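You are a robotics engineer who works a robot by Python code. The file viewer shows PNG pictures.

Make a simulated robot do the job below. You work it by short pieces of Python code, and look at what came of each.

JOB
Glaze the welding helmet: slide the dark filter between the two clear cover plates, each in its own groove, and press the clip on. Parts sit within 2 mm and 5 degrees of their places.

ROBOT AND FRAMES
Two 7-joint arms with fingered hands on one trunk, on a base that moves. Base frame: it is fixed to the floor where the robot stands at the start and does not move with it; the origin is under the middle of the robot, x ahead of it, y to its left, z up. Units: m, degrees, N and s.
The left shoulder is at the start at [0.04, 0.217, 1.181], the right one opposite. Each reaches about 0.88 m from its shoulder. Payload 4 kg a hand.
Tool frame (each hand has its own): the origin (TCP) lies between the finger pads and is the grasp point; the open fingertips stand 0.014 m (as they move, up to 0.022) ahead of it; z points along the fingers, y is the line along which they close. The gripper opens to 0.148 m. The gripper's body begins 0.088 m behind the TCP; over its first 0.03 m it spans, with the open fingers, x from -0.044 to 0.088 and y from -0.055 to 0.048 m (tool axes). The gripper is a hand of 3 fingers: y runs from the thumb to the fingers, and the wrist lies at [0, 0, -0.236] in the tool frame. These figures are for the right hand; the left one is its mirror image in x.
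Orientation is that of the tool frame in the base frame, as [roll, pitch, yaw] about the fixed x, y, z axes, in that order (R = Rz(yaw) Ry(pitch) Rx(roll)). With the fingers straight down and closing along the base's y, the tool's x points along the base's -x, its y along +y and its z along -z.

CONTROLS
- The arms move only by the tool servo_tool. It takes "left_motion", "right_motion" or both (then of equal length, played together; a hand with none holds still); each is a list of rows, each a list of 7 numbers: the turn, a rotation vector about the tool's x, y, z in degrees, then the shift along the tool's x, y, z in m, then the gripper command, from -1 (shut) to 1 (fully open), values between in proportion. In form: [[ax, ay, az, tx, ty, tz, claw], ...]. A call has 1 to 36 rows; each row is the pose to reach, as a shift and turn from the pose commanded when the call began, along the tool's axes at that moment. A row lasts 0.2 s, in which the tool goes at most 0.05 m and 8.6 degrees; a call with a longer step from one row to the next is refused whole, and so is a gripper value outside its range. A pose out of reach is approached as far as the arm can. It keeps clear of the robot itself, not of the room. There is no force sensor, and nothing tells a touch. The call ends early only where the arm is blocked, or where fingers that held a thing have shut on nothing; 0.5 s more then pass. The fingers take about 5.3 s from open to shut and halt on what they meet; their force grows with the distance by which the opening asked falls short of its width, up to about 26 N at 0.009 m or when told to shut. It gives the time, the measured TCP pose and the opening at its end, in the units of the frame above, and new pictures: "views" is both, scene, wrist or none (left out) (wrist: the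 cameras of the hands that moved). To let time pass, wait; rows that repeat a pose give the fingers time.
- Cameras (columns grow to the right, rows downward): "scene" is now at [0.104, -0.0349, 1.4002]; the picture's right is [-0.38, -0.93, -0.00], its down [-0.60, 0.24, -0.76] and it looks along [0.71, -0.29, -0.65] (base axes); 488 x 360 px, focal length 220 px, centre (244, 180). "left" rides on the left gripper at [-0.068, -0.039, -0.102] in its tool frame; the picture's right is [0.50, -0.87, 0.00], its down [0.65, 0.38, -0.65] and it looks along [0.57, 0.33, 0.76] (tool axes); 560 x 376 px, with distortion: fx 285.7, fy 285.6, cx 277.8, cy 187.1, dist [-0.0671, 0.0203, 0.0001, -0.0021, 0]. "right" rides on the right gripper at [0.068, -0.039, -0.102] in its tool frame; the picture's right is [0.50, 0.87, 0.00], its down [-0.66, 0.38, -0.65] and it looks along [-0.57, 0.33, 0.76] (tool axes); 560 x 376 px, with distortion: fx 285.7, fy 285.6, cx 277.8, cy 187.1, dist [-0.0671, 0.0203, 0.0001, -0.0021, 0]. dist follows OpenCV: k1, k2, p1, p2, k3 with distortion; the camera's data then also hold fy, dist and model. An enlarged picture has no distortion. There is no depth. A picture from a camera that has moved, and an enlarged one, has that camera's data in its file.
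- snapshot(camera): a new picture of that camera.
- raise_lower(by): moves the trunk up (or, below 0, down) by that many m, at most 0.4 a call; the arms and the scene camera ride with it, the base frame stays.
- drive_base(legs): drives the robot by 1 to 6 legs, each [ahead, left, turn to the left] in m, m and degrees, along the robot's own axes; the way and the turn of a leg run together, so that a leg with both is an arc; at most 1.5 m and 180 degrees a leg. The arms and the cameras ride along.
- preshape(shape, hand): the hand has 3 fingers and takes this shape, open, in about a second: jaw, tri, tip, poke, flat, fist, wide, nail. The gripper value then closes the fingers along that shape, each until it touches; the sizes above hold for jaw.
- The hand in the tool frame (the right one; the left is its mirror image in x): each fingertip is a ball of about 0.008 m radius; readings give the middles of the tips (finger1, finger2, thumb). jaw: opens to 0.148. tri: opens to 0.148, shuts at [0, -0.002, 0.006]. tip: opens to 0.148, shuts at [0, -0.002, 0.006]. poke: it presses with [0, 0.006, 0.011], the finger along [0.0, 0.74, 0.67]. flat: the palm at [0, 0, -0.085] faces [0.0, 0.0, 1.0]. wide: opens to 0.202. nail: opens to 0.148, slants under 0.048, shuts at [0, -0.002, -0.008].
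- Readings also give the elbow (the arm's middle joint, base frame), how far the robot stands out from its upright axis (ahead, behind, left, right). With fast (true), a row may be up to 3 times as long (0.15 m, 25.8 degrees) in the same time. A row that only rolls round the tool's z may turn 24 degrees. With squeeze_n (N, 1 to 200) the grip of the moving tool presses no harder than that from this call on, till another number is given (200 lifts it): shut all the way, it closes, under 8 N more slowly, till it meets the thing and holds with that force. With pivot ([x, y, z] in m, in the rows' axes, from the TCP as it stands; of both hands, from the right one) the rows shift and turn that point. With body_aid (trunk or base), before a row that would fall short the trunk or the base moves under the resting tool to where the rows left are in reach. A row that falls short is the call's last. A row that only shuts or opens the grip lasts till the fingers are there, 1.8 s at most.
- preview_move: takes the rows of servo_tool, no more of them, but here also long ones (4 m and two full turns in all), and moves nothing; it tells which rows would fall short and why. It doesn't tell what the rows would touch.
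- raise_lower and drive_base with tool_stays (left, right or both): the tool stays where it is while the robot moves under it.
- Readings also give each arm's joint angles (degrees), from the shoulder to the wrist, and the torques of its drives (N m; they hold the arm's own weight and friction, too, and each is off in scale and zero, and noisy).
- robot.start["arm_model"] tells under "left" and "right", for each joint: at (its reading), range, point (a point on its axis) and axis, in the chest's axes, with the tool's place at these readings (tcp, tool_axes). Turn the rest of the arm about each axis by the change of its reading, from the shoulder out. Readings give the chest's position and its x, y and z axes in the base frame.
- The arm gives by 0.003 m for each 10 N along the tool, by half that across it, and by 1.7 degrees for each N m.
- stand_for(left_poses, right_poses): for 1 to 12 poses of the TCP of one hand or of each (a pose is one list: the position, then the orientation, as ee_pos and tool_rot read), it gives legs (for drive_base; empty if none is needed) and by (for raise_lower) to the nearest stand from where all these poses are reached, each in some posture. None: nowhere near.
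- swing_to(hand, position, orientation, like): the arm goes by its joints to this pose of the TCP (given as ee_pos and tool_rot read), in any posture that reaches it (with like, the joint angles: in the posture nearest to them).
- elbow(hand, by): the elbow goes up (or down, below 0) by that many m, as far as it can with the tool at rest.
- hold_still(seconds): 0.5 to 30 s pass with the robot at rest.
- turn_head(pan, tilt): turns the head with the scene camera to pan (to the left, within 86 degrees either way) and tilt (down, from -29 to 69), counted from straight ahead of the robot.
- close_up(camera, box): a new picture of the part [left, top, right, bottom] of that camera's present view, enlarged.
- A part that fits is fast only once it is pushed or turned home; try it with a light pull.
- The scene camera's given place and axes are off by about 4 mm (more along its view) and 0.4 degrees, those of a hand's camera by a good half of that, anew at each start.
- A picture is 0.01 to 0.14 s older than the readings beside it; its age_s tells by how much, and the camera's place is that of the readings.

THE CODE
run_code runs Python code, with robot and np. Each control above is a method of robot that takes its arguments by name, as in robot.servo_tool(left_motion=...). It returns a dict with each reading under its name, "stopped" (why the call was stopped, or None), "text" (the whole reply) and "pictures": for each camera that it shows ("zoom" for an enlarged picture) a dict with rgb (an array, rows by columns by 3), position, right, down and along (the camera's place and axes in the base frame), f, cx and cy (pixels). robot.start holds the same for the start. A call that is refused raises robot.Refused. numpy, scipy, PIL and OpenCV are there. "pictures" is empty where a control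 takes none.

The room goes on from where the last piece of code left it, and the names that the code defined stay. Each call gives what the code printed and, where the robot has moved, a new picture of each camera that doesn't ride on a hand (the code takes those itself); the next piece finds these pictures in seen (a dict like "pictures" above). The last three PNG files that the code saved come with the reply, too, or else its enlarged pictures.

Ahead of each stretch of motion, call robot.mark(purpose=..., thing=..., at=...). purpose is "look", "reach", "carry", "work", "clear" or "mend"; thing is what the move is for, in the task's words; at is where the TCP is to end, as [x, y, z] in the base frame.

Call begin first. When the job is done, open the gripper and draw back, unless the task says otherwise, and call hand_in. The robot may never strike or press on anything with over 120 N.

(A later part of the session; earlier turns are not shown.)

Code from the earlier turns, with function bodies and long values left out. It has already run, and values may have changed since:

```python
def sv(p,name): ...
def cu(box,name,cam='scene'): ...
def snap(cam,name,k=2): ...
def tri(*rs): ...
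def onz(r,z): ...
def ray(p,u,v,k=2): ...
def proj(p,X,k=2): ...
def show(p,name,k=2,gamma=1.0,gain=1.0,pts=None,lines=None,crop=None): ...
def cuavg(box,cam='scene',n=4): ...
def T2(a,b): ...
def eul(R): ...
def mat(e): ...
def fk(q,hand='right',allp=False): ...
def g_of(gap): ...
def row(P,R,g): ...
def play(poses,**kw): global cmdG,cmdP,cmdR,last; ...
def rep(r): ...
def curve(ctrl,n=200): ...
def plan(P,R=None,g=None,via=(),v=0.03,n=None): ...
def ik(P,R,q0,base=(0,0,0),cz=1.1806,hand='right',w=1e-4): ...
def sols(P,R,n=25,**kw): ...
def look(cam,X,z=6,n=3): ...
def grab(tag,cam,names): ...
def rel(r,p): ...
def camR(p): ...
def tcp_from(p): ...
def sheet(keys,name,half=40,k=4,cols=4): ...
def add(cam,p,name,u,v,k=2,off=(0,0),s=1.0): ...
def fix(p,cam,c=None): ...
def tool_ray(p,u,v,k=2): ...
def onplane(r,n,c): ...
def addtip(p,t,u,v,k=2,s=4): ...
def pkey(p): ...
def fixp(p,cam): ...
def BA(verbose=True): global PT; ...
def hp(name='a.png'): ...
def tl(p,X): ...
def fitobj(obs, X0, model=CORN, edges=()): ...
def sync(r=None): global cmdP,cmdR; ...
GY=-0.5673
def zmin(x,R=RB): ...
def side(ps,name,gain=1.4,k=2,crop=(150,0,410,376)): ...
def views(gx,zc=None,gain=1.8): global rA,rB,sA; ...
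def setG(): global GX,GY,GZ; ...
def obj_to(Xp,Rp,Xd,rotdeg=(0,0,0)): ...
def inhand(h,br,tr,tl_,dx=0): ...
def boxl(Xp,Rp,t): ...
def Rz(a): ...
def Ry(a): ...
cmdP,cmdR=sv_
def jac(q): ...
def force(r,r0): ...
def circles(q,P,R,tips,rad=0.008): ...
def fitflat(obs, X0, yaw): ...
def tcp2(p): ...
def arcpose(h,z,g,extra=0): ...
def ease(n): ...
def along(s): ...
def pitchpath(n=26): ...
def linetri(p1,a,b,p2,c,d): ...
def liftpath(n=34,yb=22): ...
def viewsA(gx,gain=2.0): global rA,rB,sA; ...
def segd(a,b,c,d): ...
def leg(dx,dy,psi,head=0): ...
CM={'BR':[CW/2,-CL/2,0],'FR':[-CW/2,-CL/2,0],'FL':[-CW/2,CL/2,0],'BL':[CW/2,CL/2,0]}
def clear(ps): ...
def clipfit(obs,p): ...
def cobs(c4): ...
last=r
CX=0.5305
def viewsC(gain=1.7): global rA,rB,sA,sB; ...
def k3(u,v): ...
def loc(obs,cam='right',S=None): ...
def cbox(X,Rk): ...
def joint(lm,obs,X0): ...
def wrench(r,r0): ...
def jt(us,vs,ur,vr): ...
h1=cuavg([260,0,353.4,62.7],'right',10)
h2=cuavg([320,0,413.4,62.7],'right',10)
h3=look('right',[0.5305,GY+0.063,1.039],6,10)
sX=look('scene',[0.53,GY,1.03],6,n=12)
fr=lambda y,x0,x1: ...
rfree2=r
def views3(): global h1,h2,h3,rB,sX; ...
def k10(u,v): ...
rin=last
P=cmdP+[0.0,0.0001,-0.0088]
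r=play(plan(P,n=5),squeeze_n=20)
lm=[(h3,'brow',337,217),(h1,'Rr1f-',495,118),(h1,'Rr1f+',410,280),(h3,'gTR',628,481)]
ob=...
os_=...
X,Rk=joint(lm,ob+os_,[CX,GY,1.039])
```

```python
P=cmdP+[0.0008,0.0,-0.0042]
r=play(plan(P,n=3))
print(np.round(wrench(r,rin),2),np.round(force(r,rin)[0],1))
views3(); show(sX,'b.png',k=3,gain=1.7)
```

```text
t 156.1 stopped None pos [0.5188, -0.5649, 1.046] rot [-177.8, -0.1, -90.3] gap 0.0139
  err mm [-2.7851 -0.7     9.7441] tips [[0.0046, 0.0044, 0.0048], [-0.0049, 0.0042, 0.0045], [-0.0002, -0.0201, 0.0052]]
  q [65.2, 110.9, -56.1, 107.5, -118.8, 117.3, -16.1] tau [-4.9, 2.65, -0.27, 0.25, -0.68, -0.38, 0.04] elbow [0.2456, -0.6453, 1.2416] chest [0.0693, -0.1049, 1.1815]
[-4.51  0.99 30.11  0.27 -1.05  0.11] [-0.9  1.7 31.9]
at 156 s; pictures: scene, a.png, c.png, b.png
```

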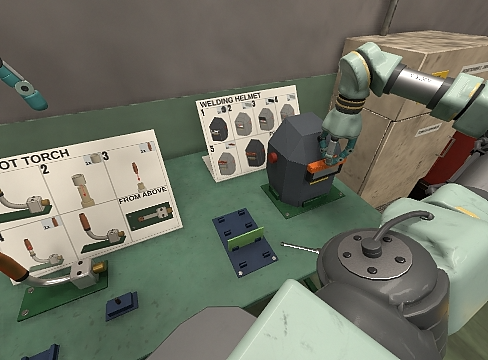

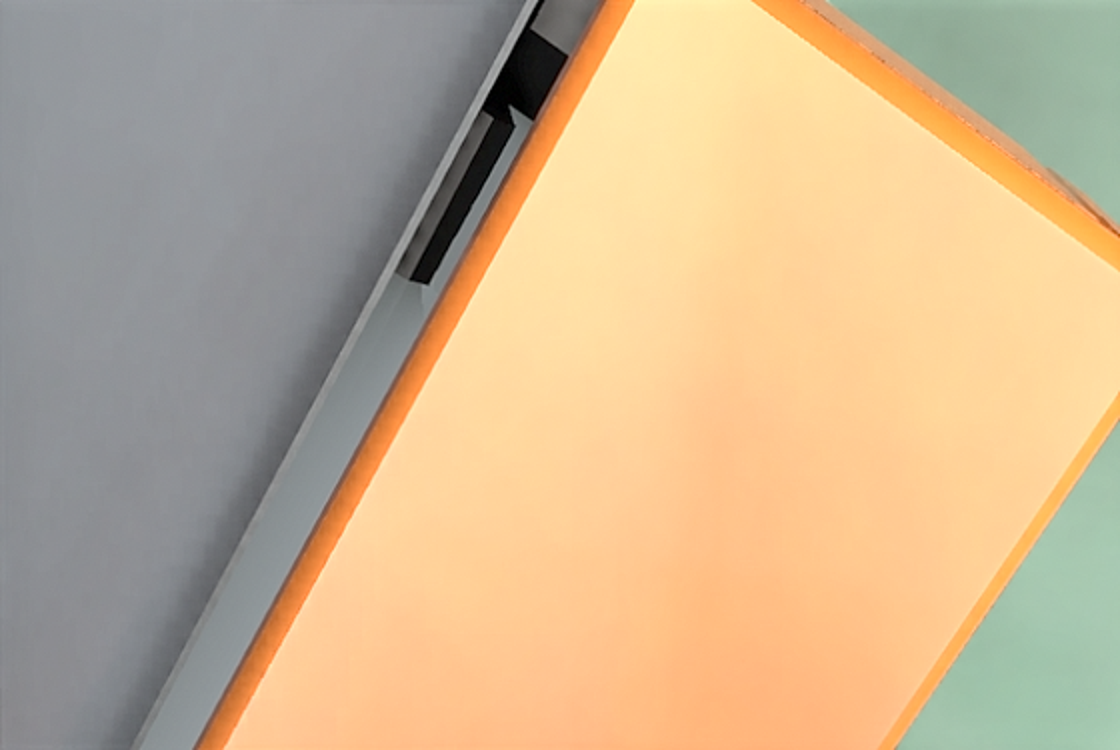

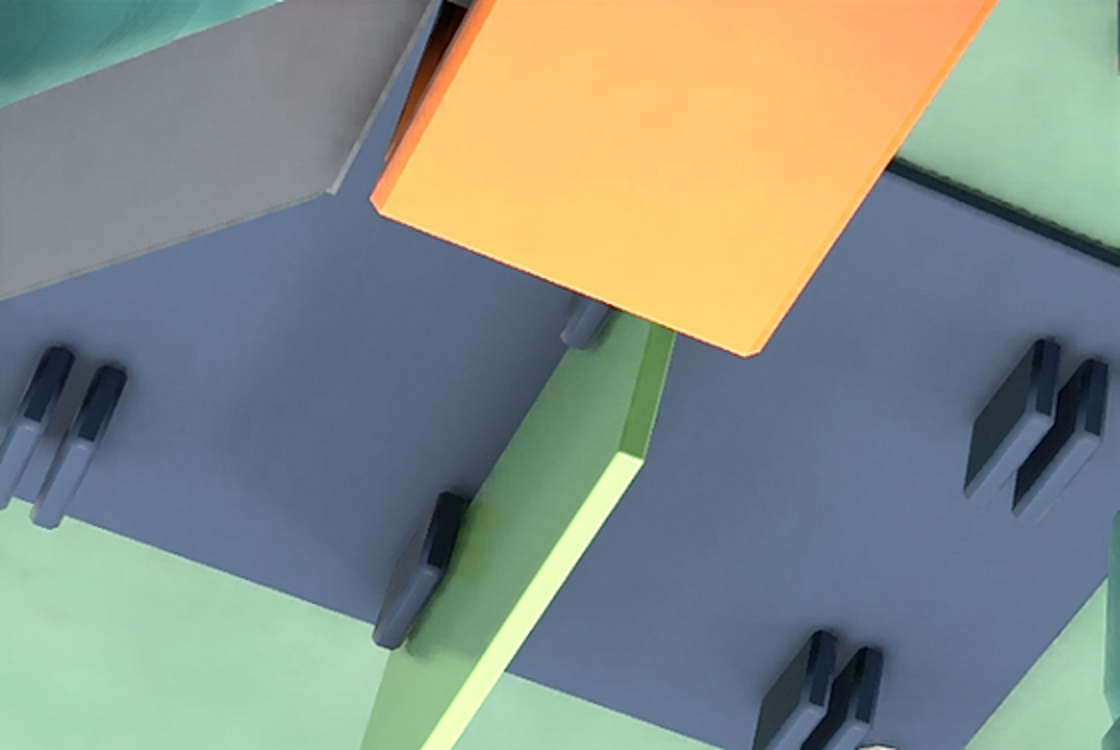

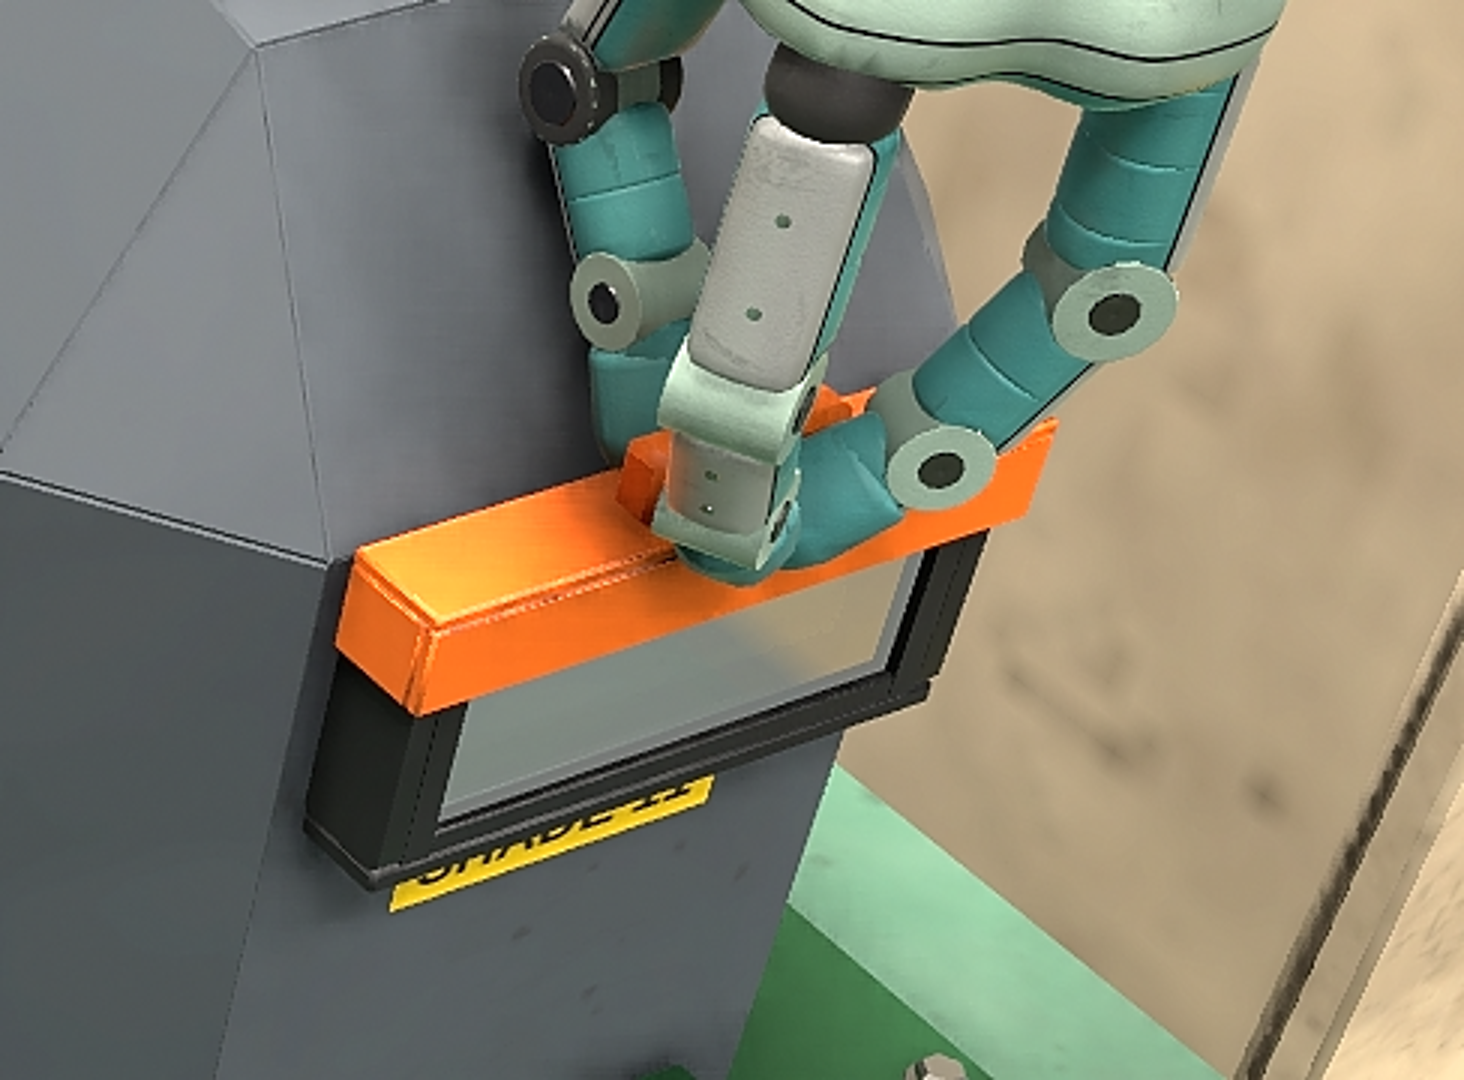

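```python
P=np.array([0.5209,-0.5641,1.0482])
robot.mark(purpose='work',thing='clip',at=[float(v) for v in P])
r=play(plan(P,n=6))
print(np.round(wrench(r,rin),2),np.round(force(r,rin)[0],1),np.round(force(r,rfree2)[0],1))
views3(); show(sX,'b.png',k=3,gain=1.7)
```

```text
t 157.5 stopped None pos [0.5209, -0.5655, 1.0475] rot [-178.8, -0.2, -90.2] gap 0.0136
  err mm [ 0.  -1.4 -0.7] tips [[0.0046, 0.0044, 0.0048], [-0.0049, 0.0042, 0.0045], [-0.0002, -0.0201, 0.0052]]
  q [63.9, 110.8, -54.6, 107.5, -119.0, 118.6, -16.6] tau [2.02, 7.15, 10.11, -0.5, -0.39, -0.13, 0.05] elbow [0.2472, -0.648, 1.243] chest [0.0733, -0.1079, 1.1807]
[-5.83 -2.91 -5.41  0.73 -1.74  0.14] [-0.2 -0.8 -2.2] [-0.7  0.5 -1.8]
at 157 s; pictures: scene, a.png, c.png, b.png
```

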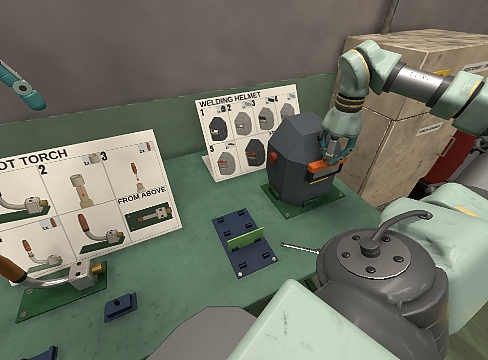

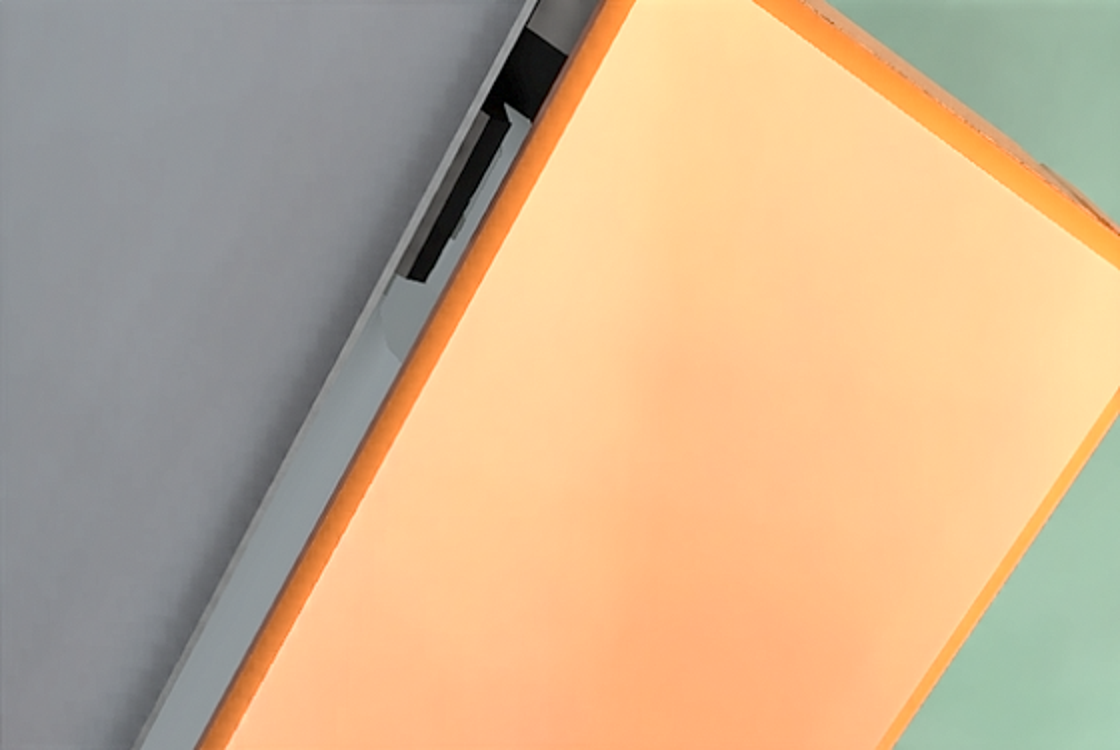

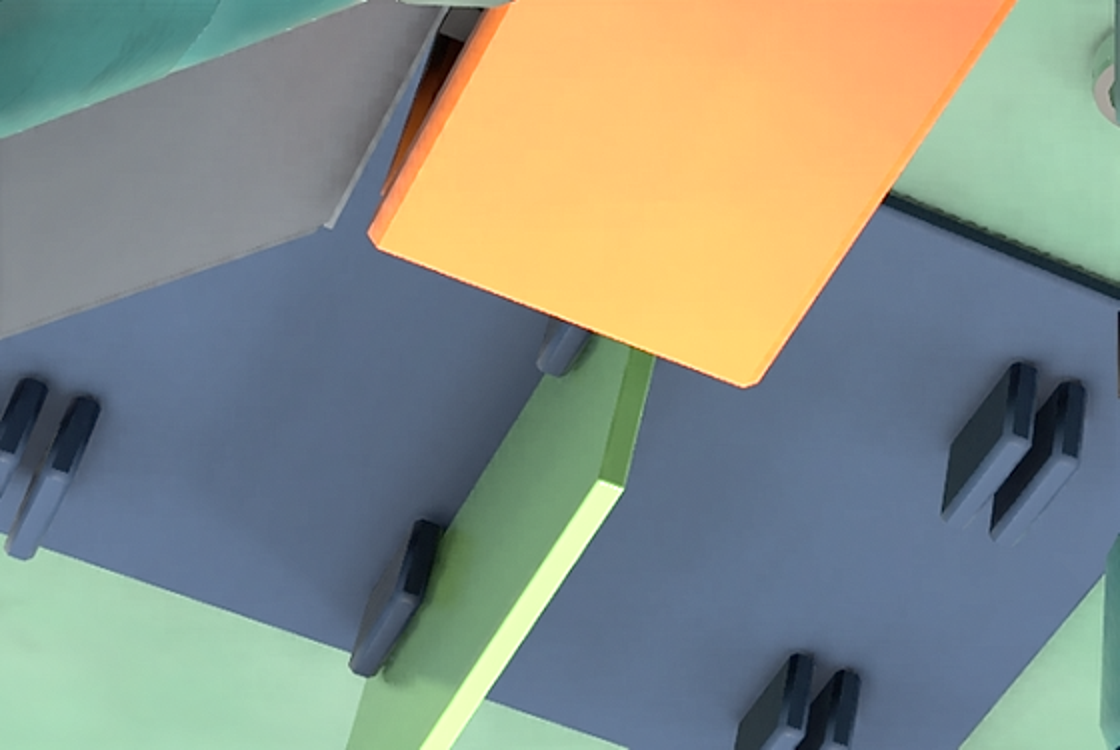

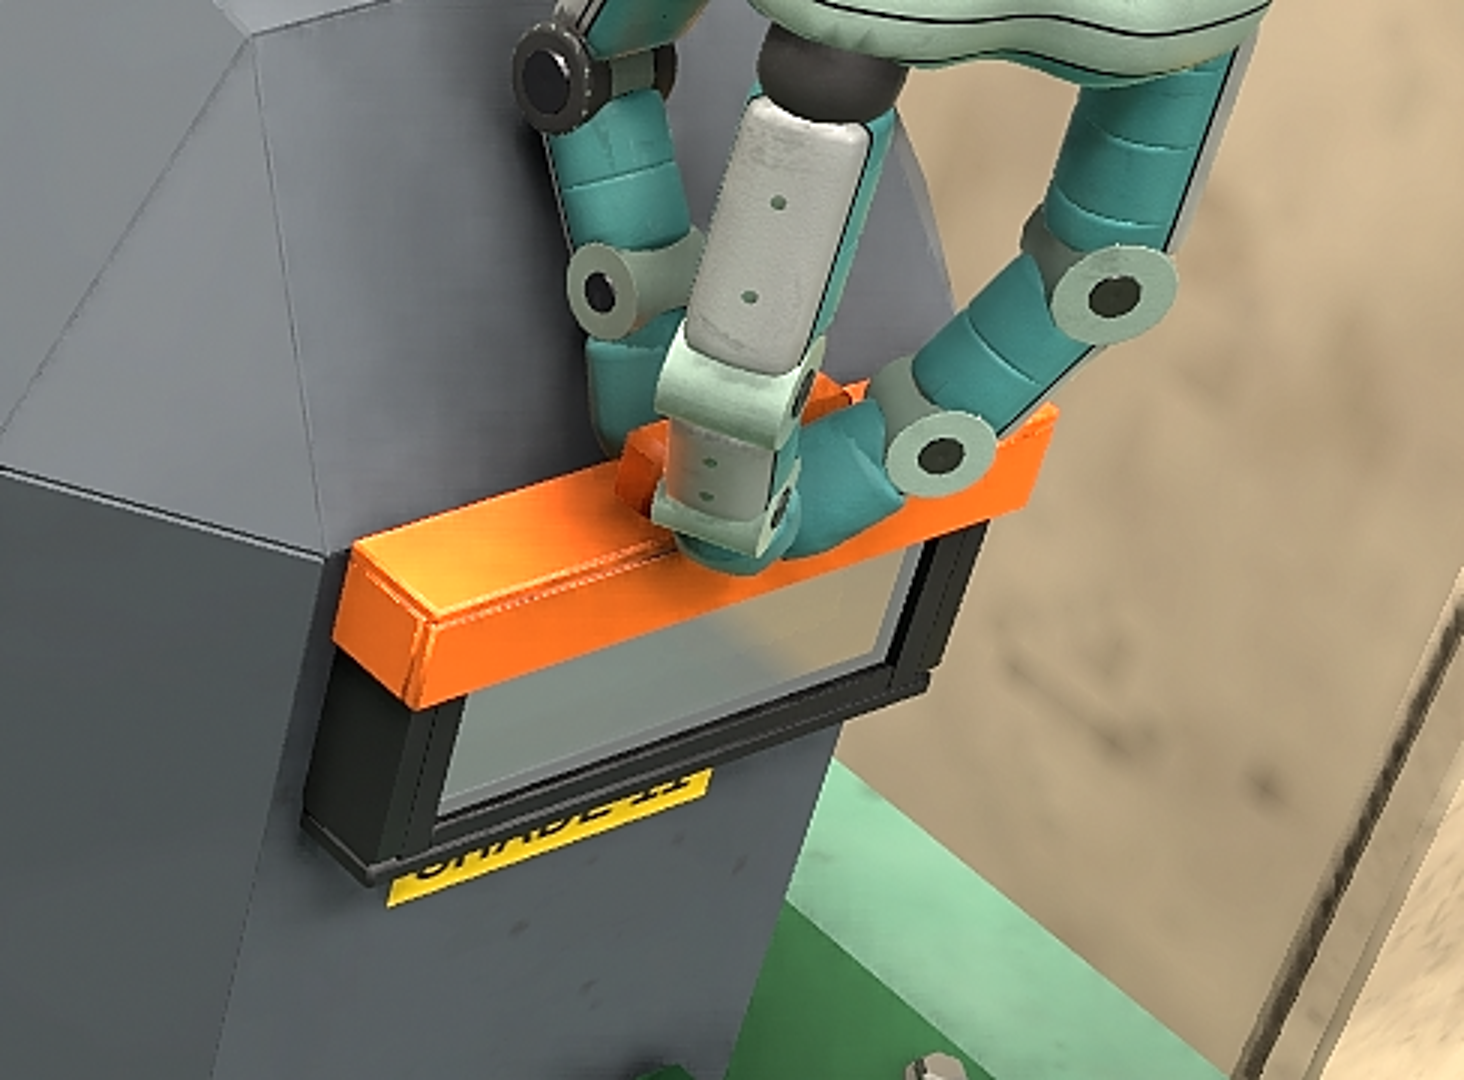

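```python
robot.mark(purpose='clear',thing='clip',at=[0.44,-0.57,1.16])
P=np.array([0.5208,-0.5641,1.0460])
r=play(plan(P,n=2),squeeze_n=8)
r=play([(P+[0,0,0.0003],cmdR,g_of(0.027))]*2,squeeze_n=1.5)
print(np.round(force(r,rin)[0],1))
views3(); show(sX,'b.png',k=3,gain=1.7); show(rB,'c.png',k=2,gain=1.7)
```

```text
t 158.4 stopped None pos [0.5203, -0.5642, 1.0472] rot [-178.7, -0.2, -90.2] gap 0.0134
  err mm [-0.5 -0.1  1.2] tips [[0.0065, 0.0039, 0.0055], [-0.0045, 0.005, 0.0062], [0.0, -0.0205, 0.0049]]
  q [64.1, 110.9, -54.8, 107.7, -118.9, 118.4, -16.3] tau [0.99, 6.44, 8.66, -0.55, 0.1, 0.09, -0.03] elbow [0.2466, -0.644, 1.2407] chest [0.0729, -0.1077, 1.1809]
t 159.6 stopped None pos [0.5195, -0.5647, 1.0484] rot [-178.6, -0.1, -90.0] gap 0.0266
  err mm [-1.3 -0.6  2.1] tips [[0.0182, 0.0104, 0.0063], [-0.0191, 0.0113, 0.0063], [0.0, -0.0207, 0.0062]]
  q [64.1, 111.0, -54.8, 107.6, -118.8, 118.3, -16.5] tau [1.22, 7.23, 7.3, -0.56, -0.13, 0.12, -0.02] elbow [0.2459, -0.6445, 1.2464] chest [0.0728, -0.1061, 1.1817]
[ 1.4 -1.1  4.6]
at 160 s; pictures: scene, a.png, b.png, c.png
```

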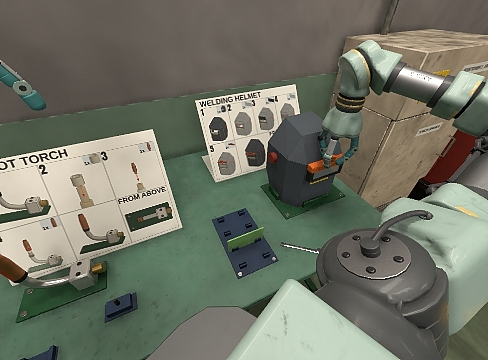

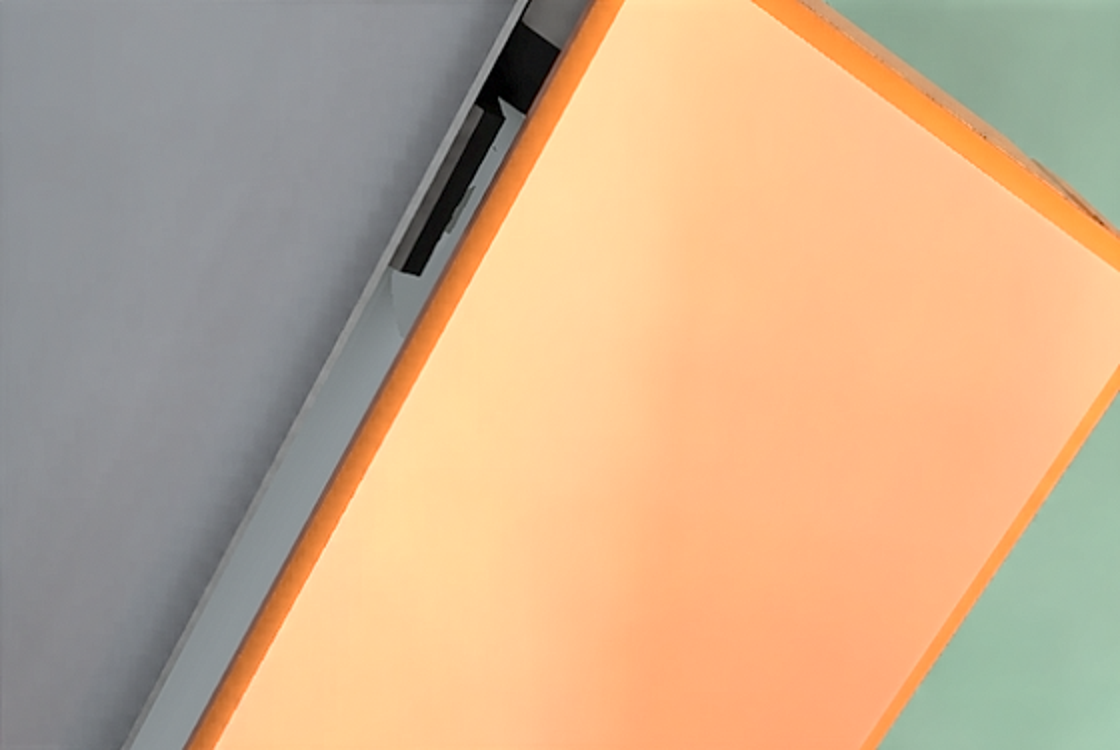

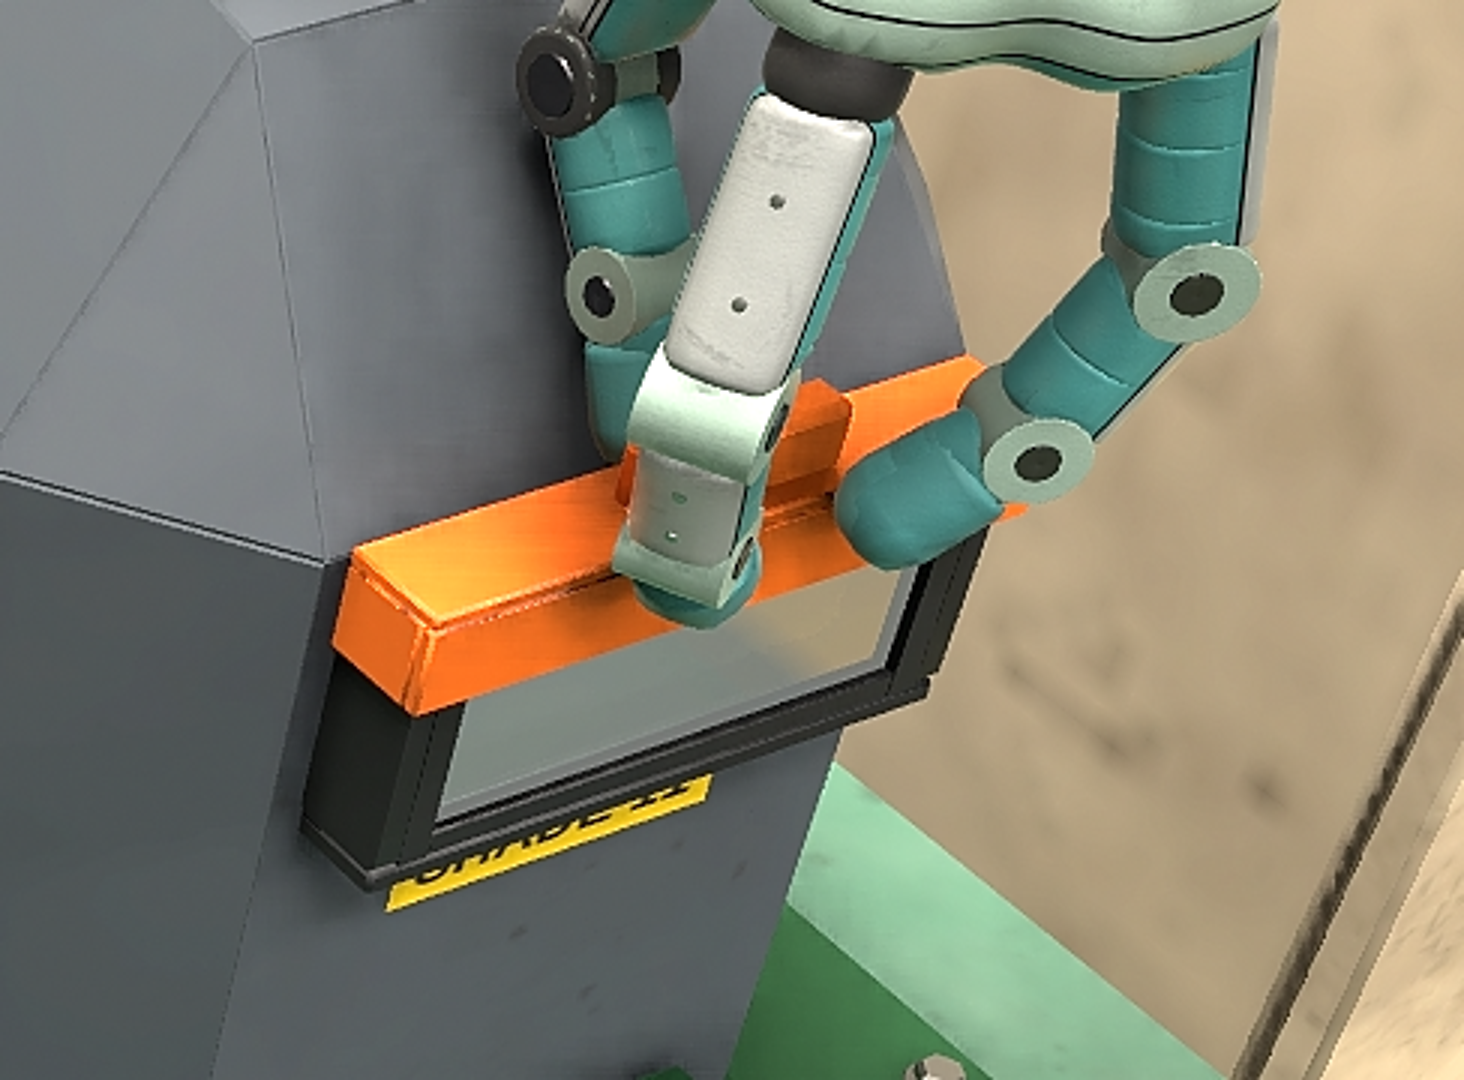

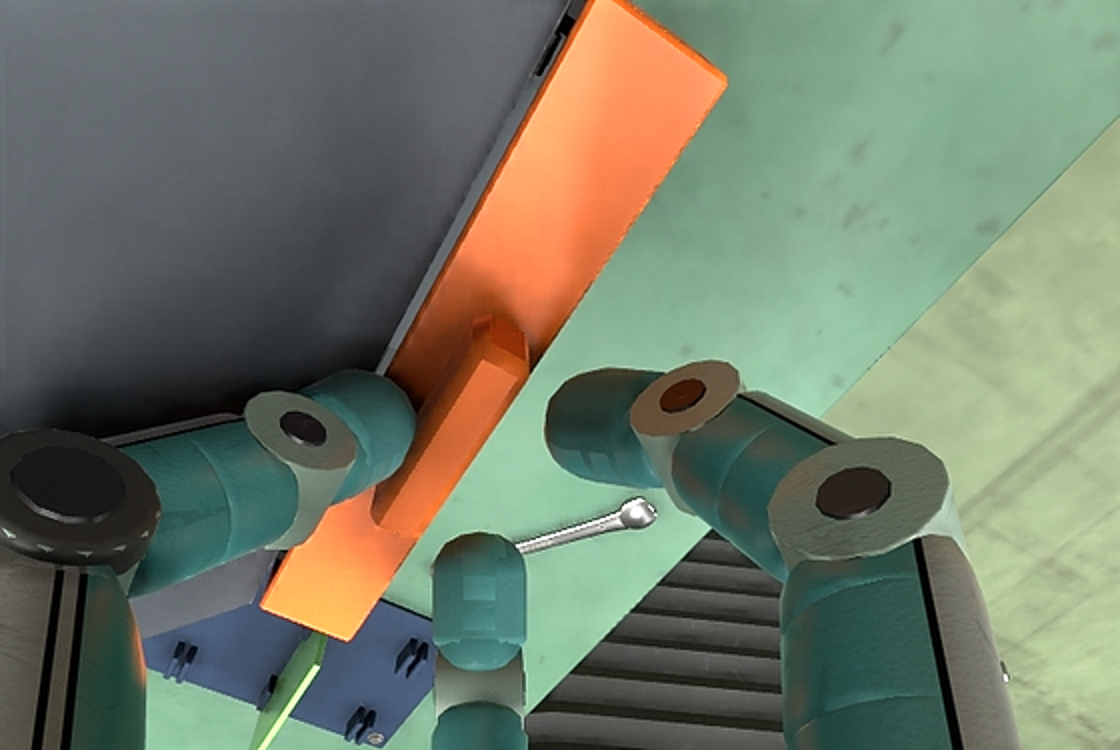

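```python
P0=cmdP.copy()
way=[(0.0006,0.002,0.029),(0.0012,0.006,0.032),(0.0015,0.013,0.036),(0.001,0.023,0.041),(-0.003,0.036,0.046),(-0.011,0.050,0.052),(-0.022,0.064,0.057),(-0.035,0.077,0.063),(-0.048,0.088,0.068),(-0.060,0.097,0.074),(-0.070,0.104,0.079),(-0.077,0.108,0.085),(-0.080,0.110,0.09)]
poses=[(P0+[dx,0,dz],cmdR,g_of(g)) for dx,dz,g in way]
pv=robot.preview_move(right_motion=[row(*p) for p in poses]); print(pv['text'][:600])
```

```text
every row is in reach
right fingertips at the last pose, as now bent (base frame): [[0.428, -0.583, 1.15], [0.428, -0.546, 1.15], [0.46, -0.565, 1.151]]
at 160 s; pictures: scene
```

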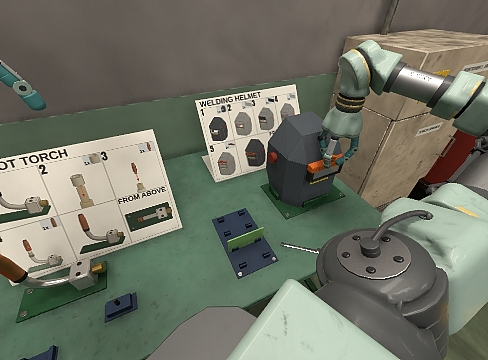

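```python
robot.mark(purpose='clear',thing='clip',at=[float(v) for v in poses[-1][0]])
r=play(poses,squeeze_n=200)
sF=look('scene',[0.53,GY,1.02],6,n=8); show(sF,'a.png',k=3,gain=1.7)
sG=look('scene',[0.56,-0.48,0.93],2.2,n=4); show(sG,'b.png',k=3,gain=1.4)
rF=robot.snapshot(camera='right')['pictures']['right']; show(rF,'c.png',k=2,gain=1.5)
```

```text
t 162.7 stopped None pos [0.438, -0.5661, 1.1579] rot [-178.7, -0.2, -90.2] gap 0.0894
  err mm [-2.8 -2.   1.6] tips [[0.0463, 0.0266, 0.0063], [-0.0459, 0.0256, 0.0063], [-0.0003, -0.0528, 0.0058]]
  q [58.8, 124.1, -37.0, 110.5, -114.5, 134.4, -28.3] tau [-2.03, 8.31, 8.15, -1.43, 0.05, 0.07, -0.07] elbow [0.1779, -0.6357, 1.2997] chest [0.0723, -0.1071, 1.1809]
at 163 s; pictures: scene, a.png, b.png, c.png
```

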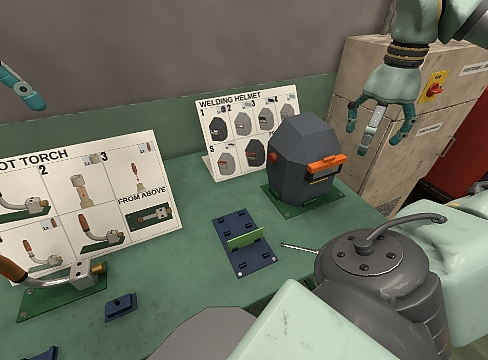

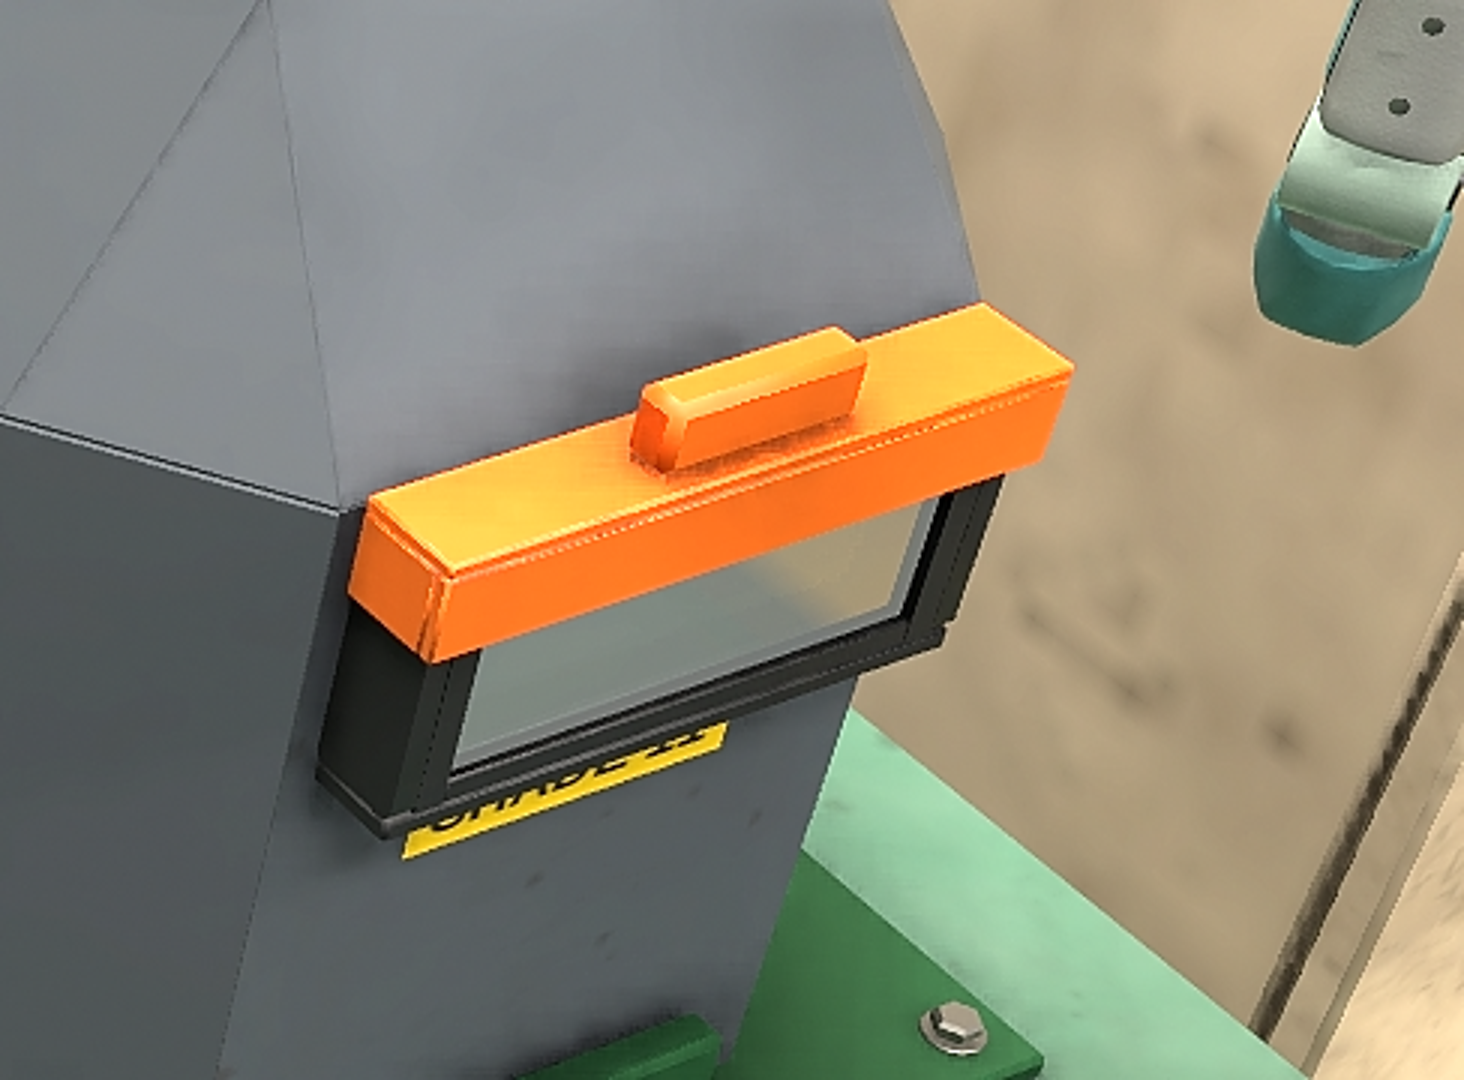

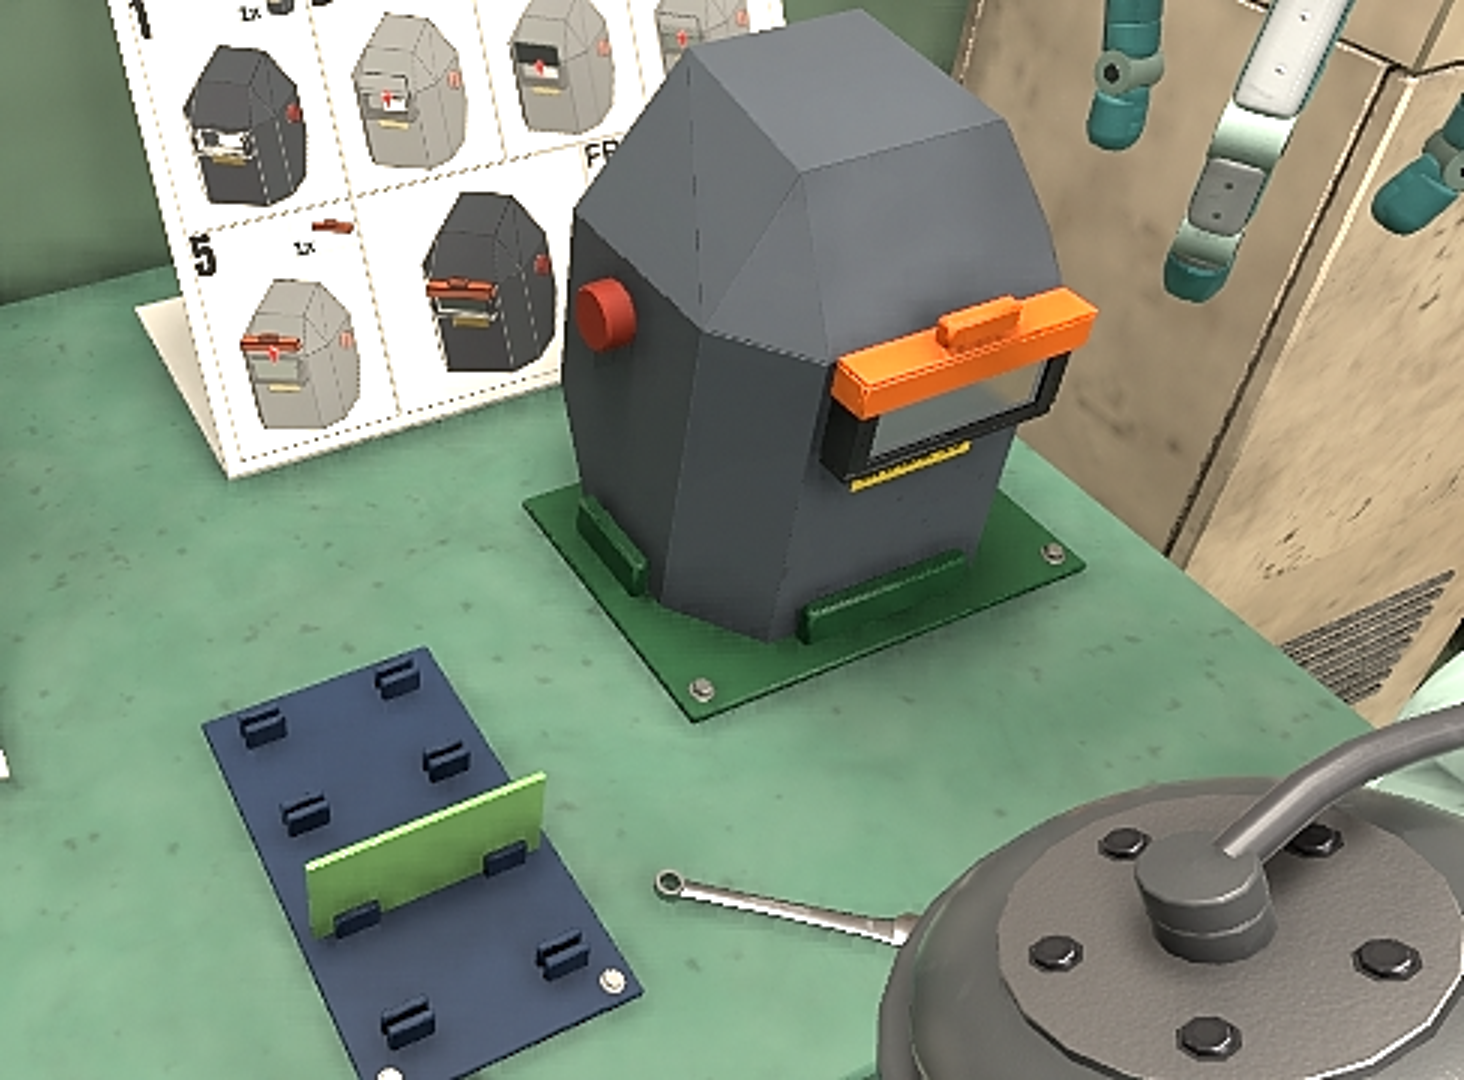

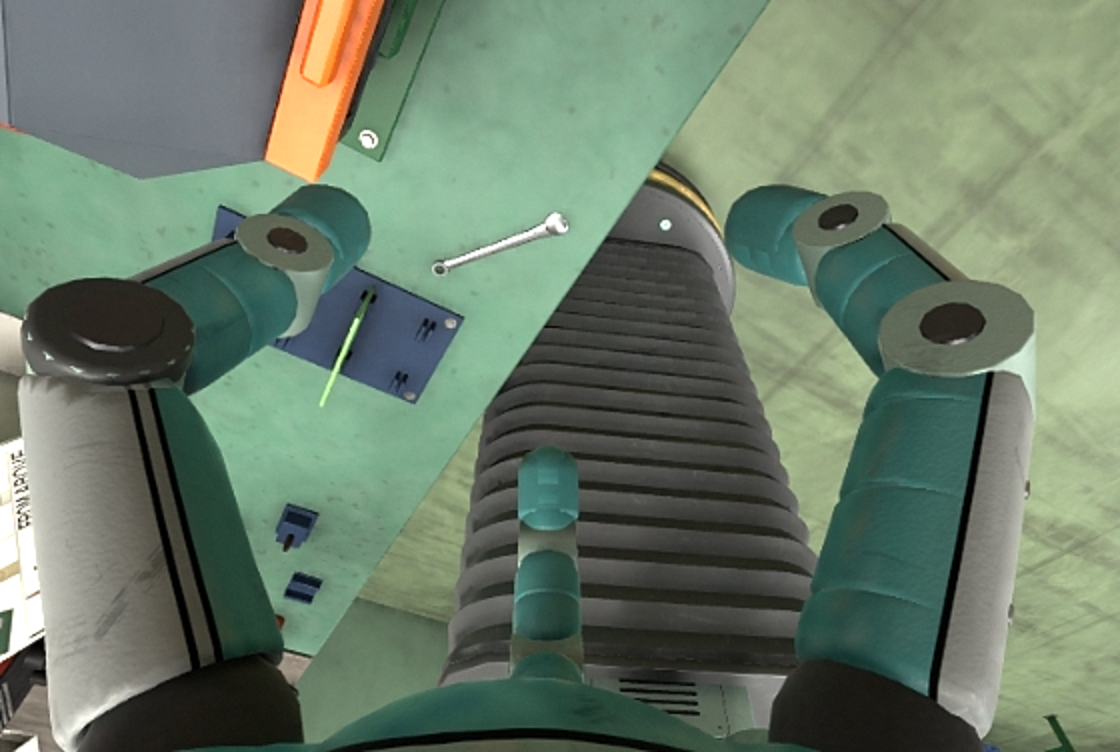

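Request:
hand_in()

```text
Handed in.
```

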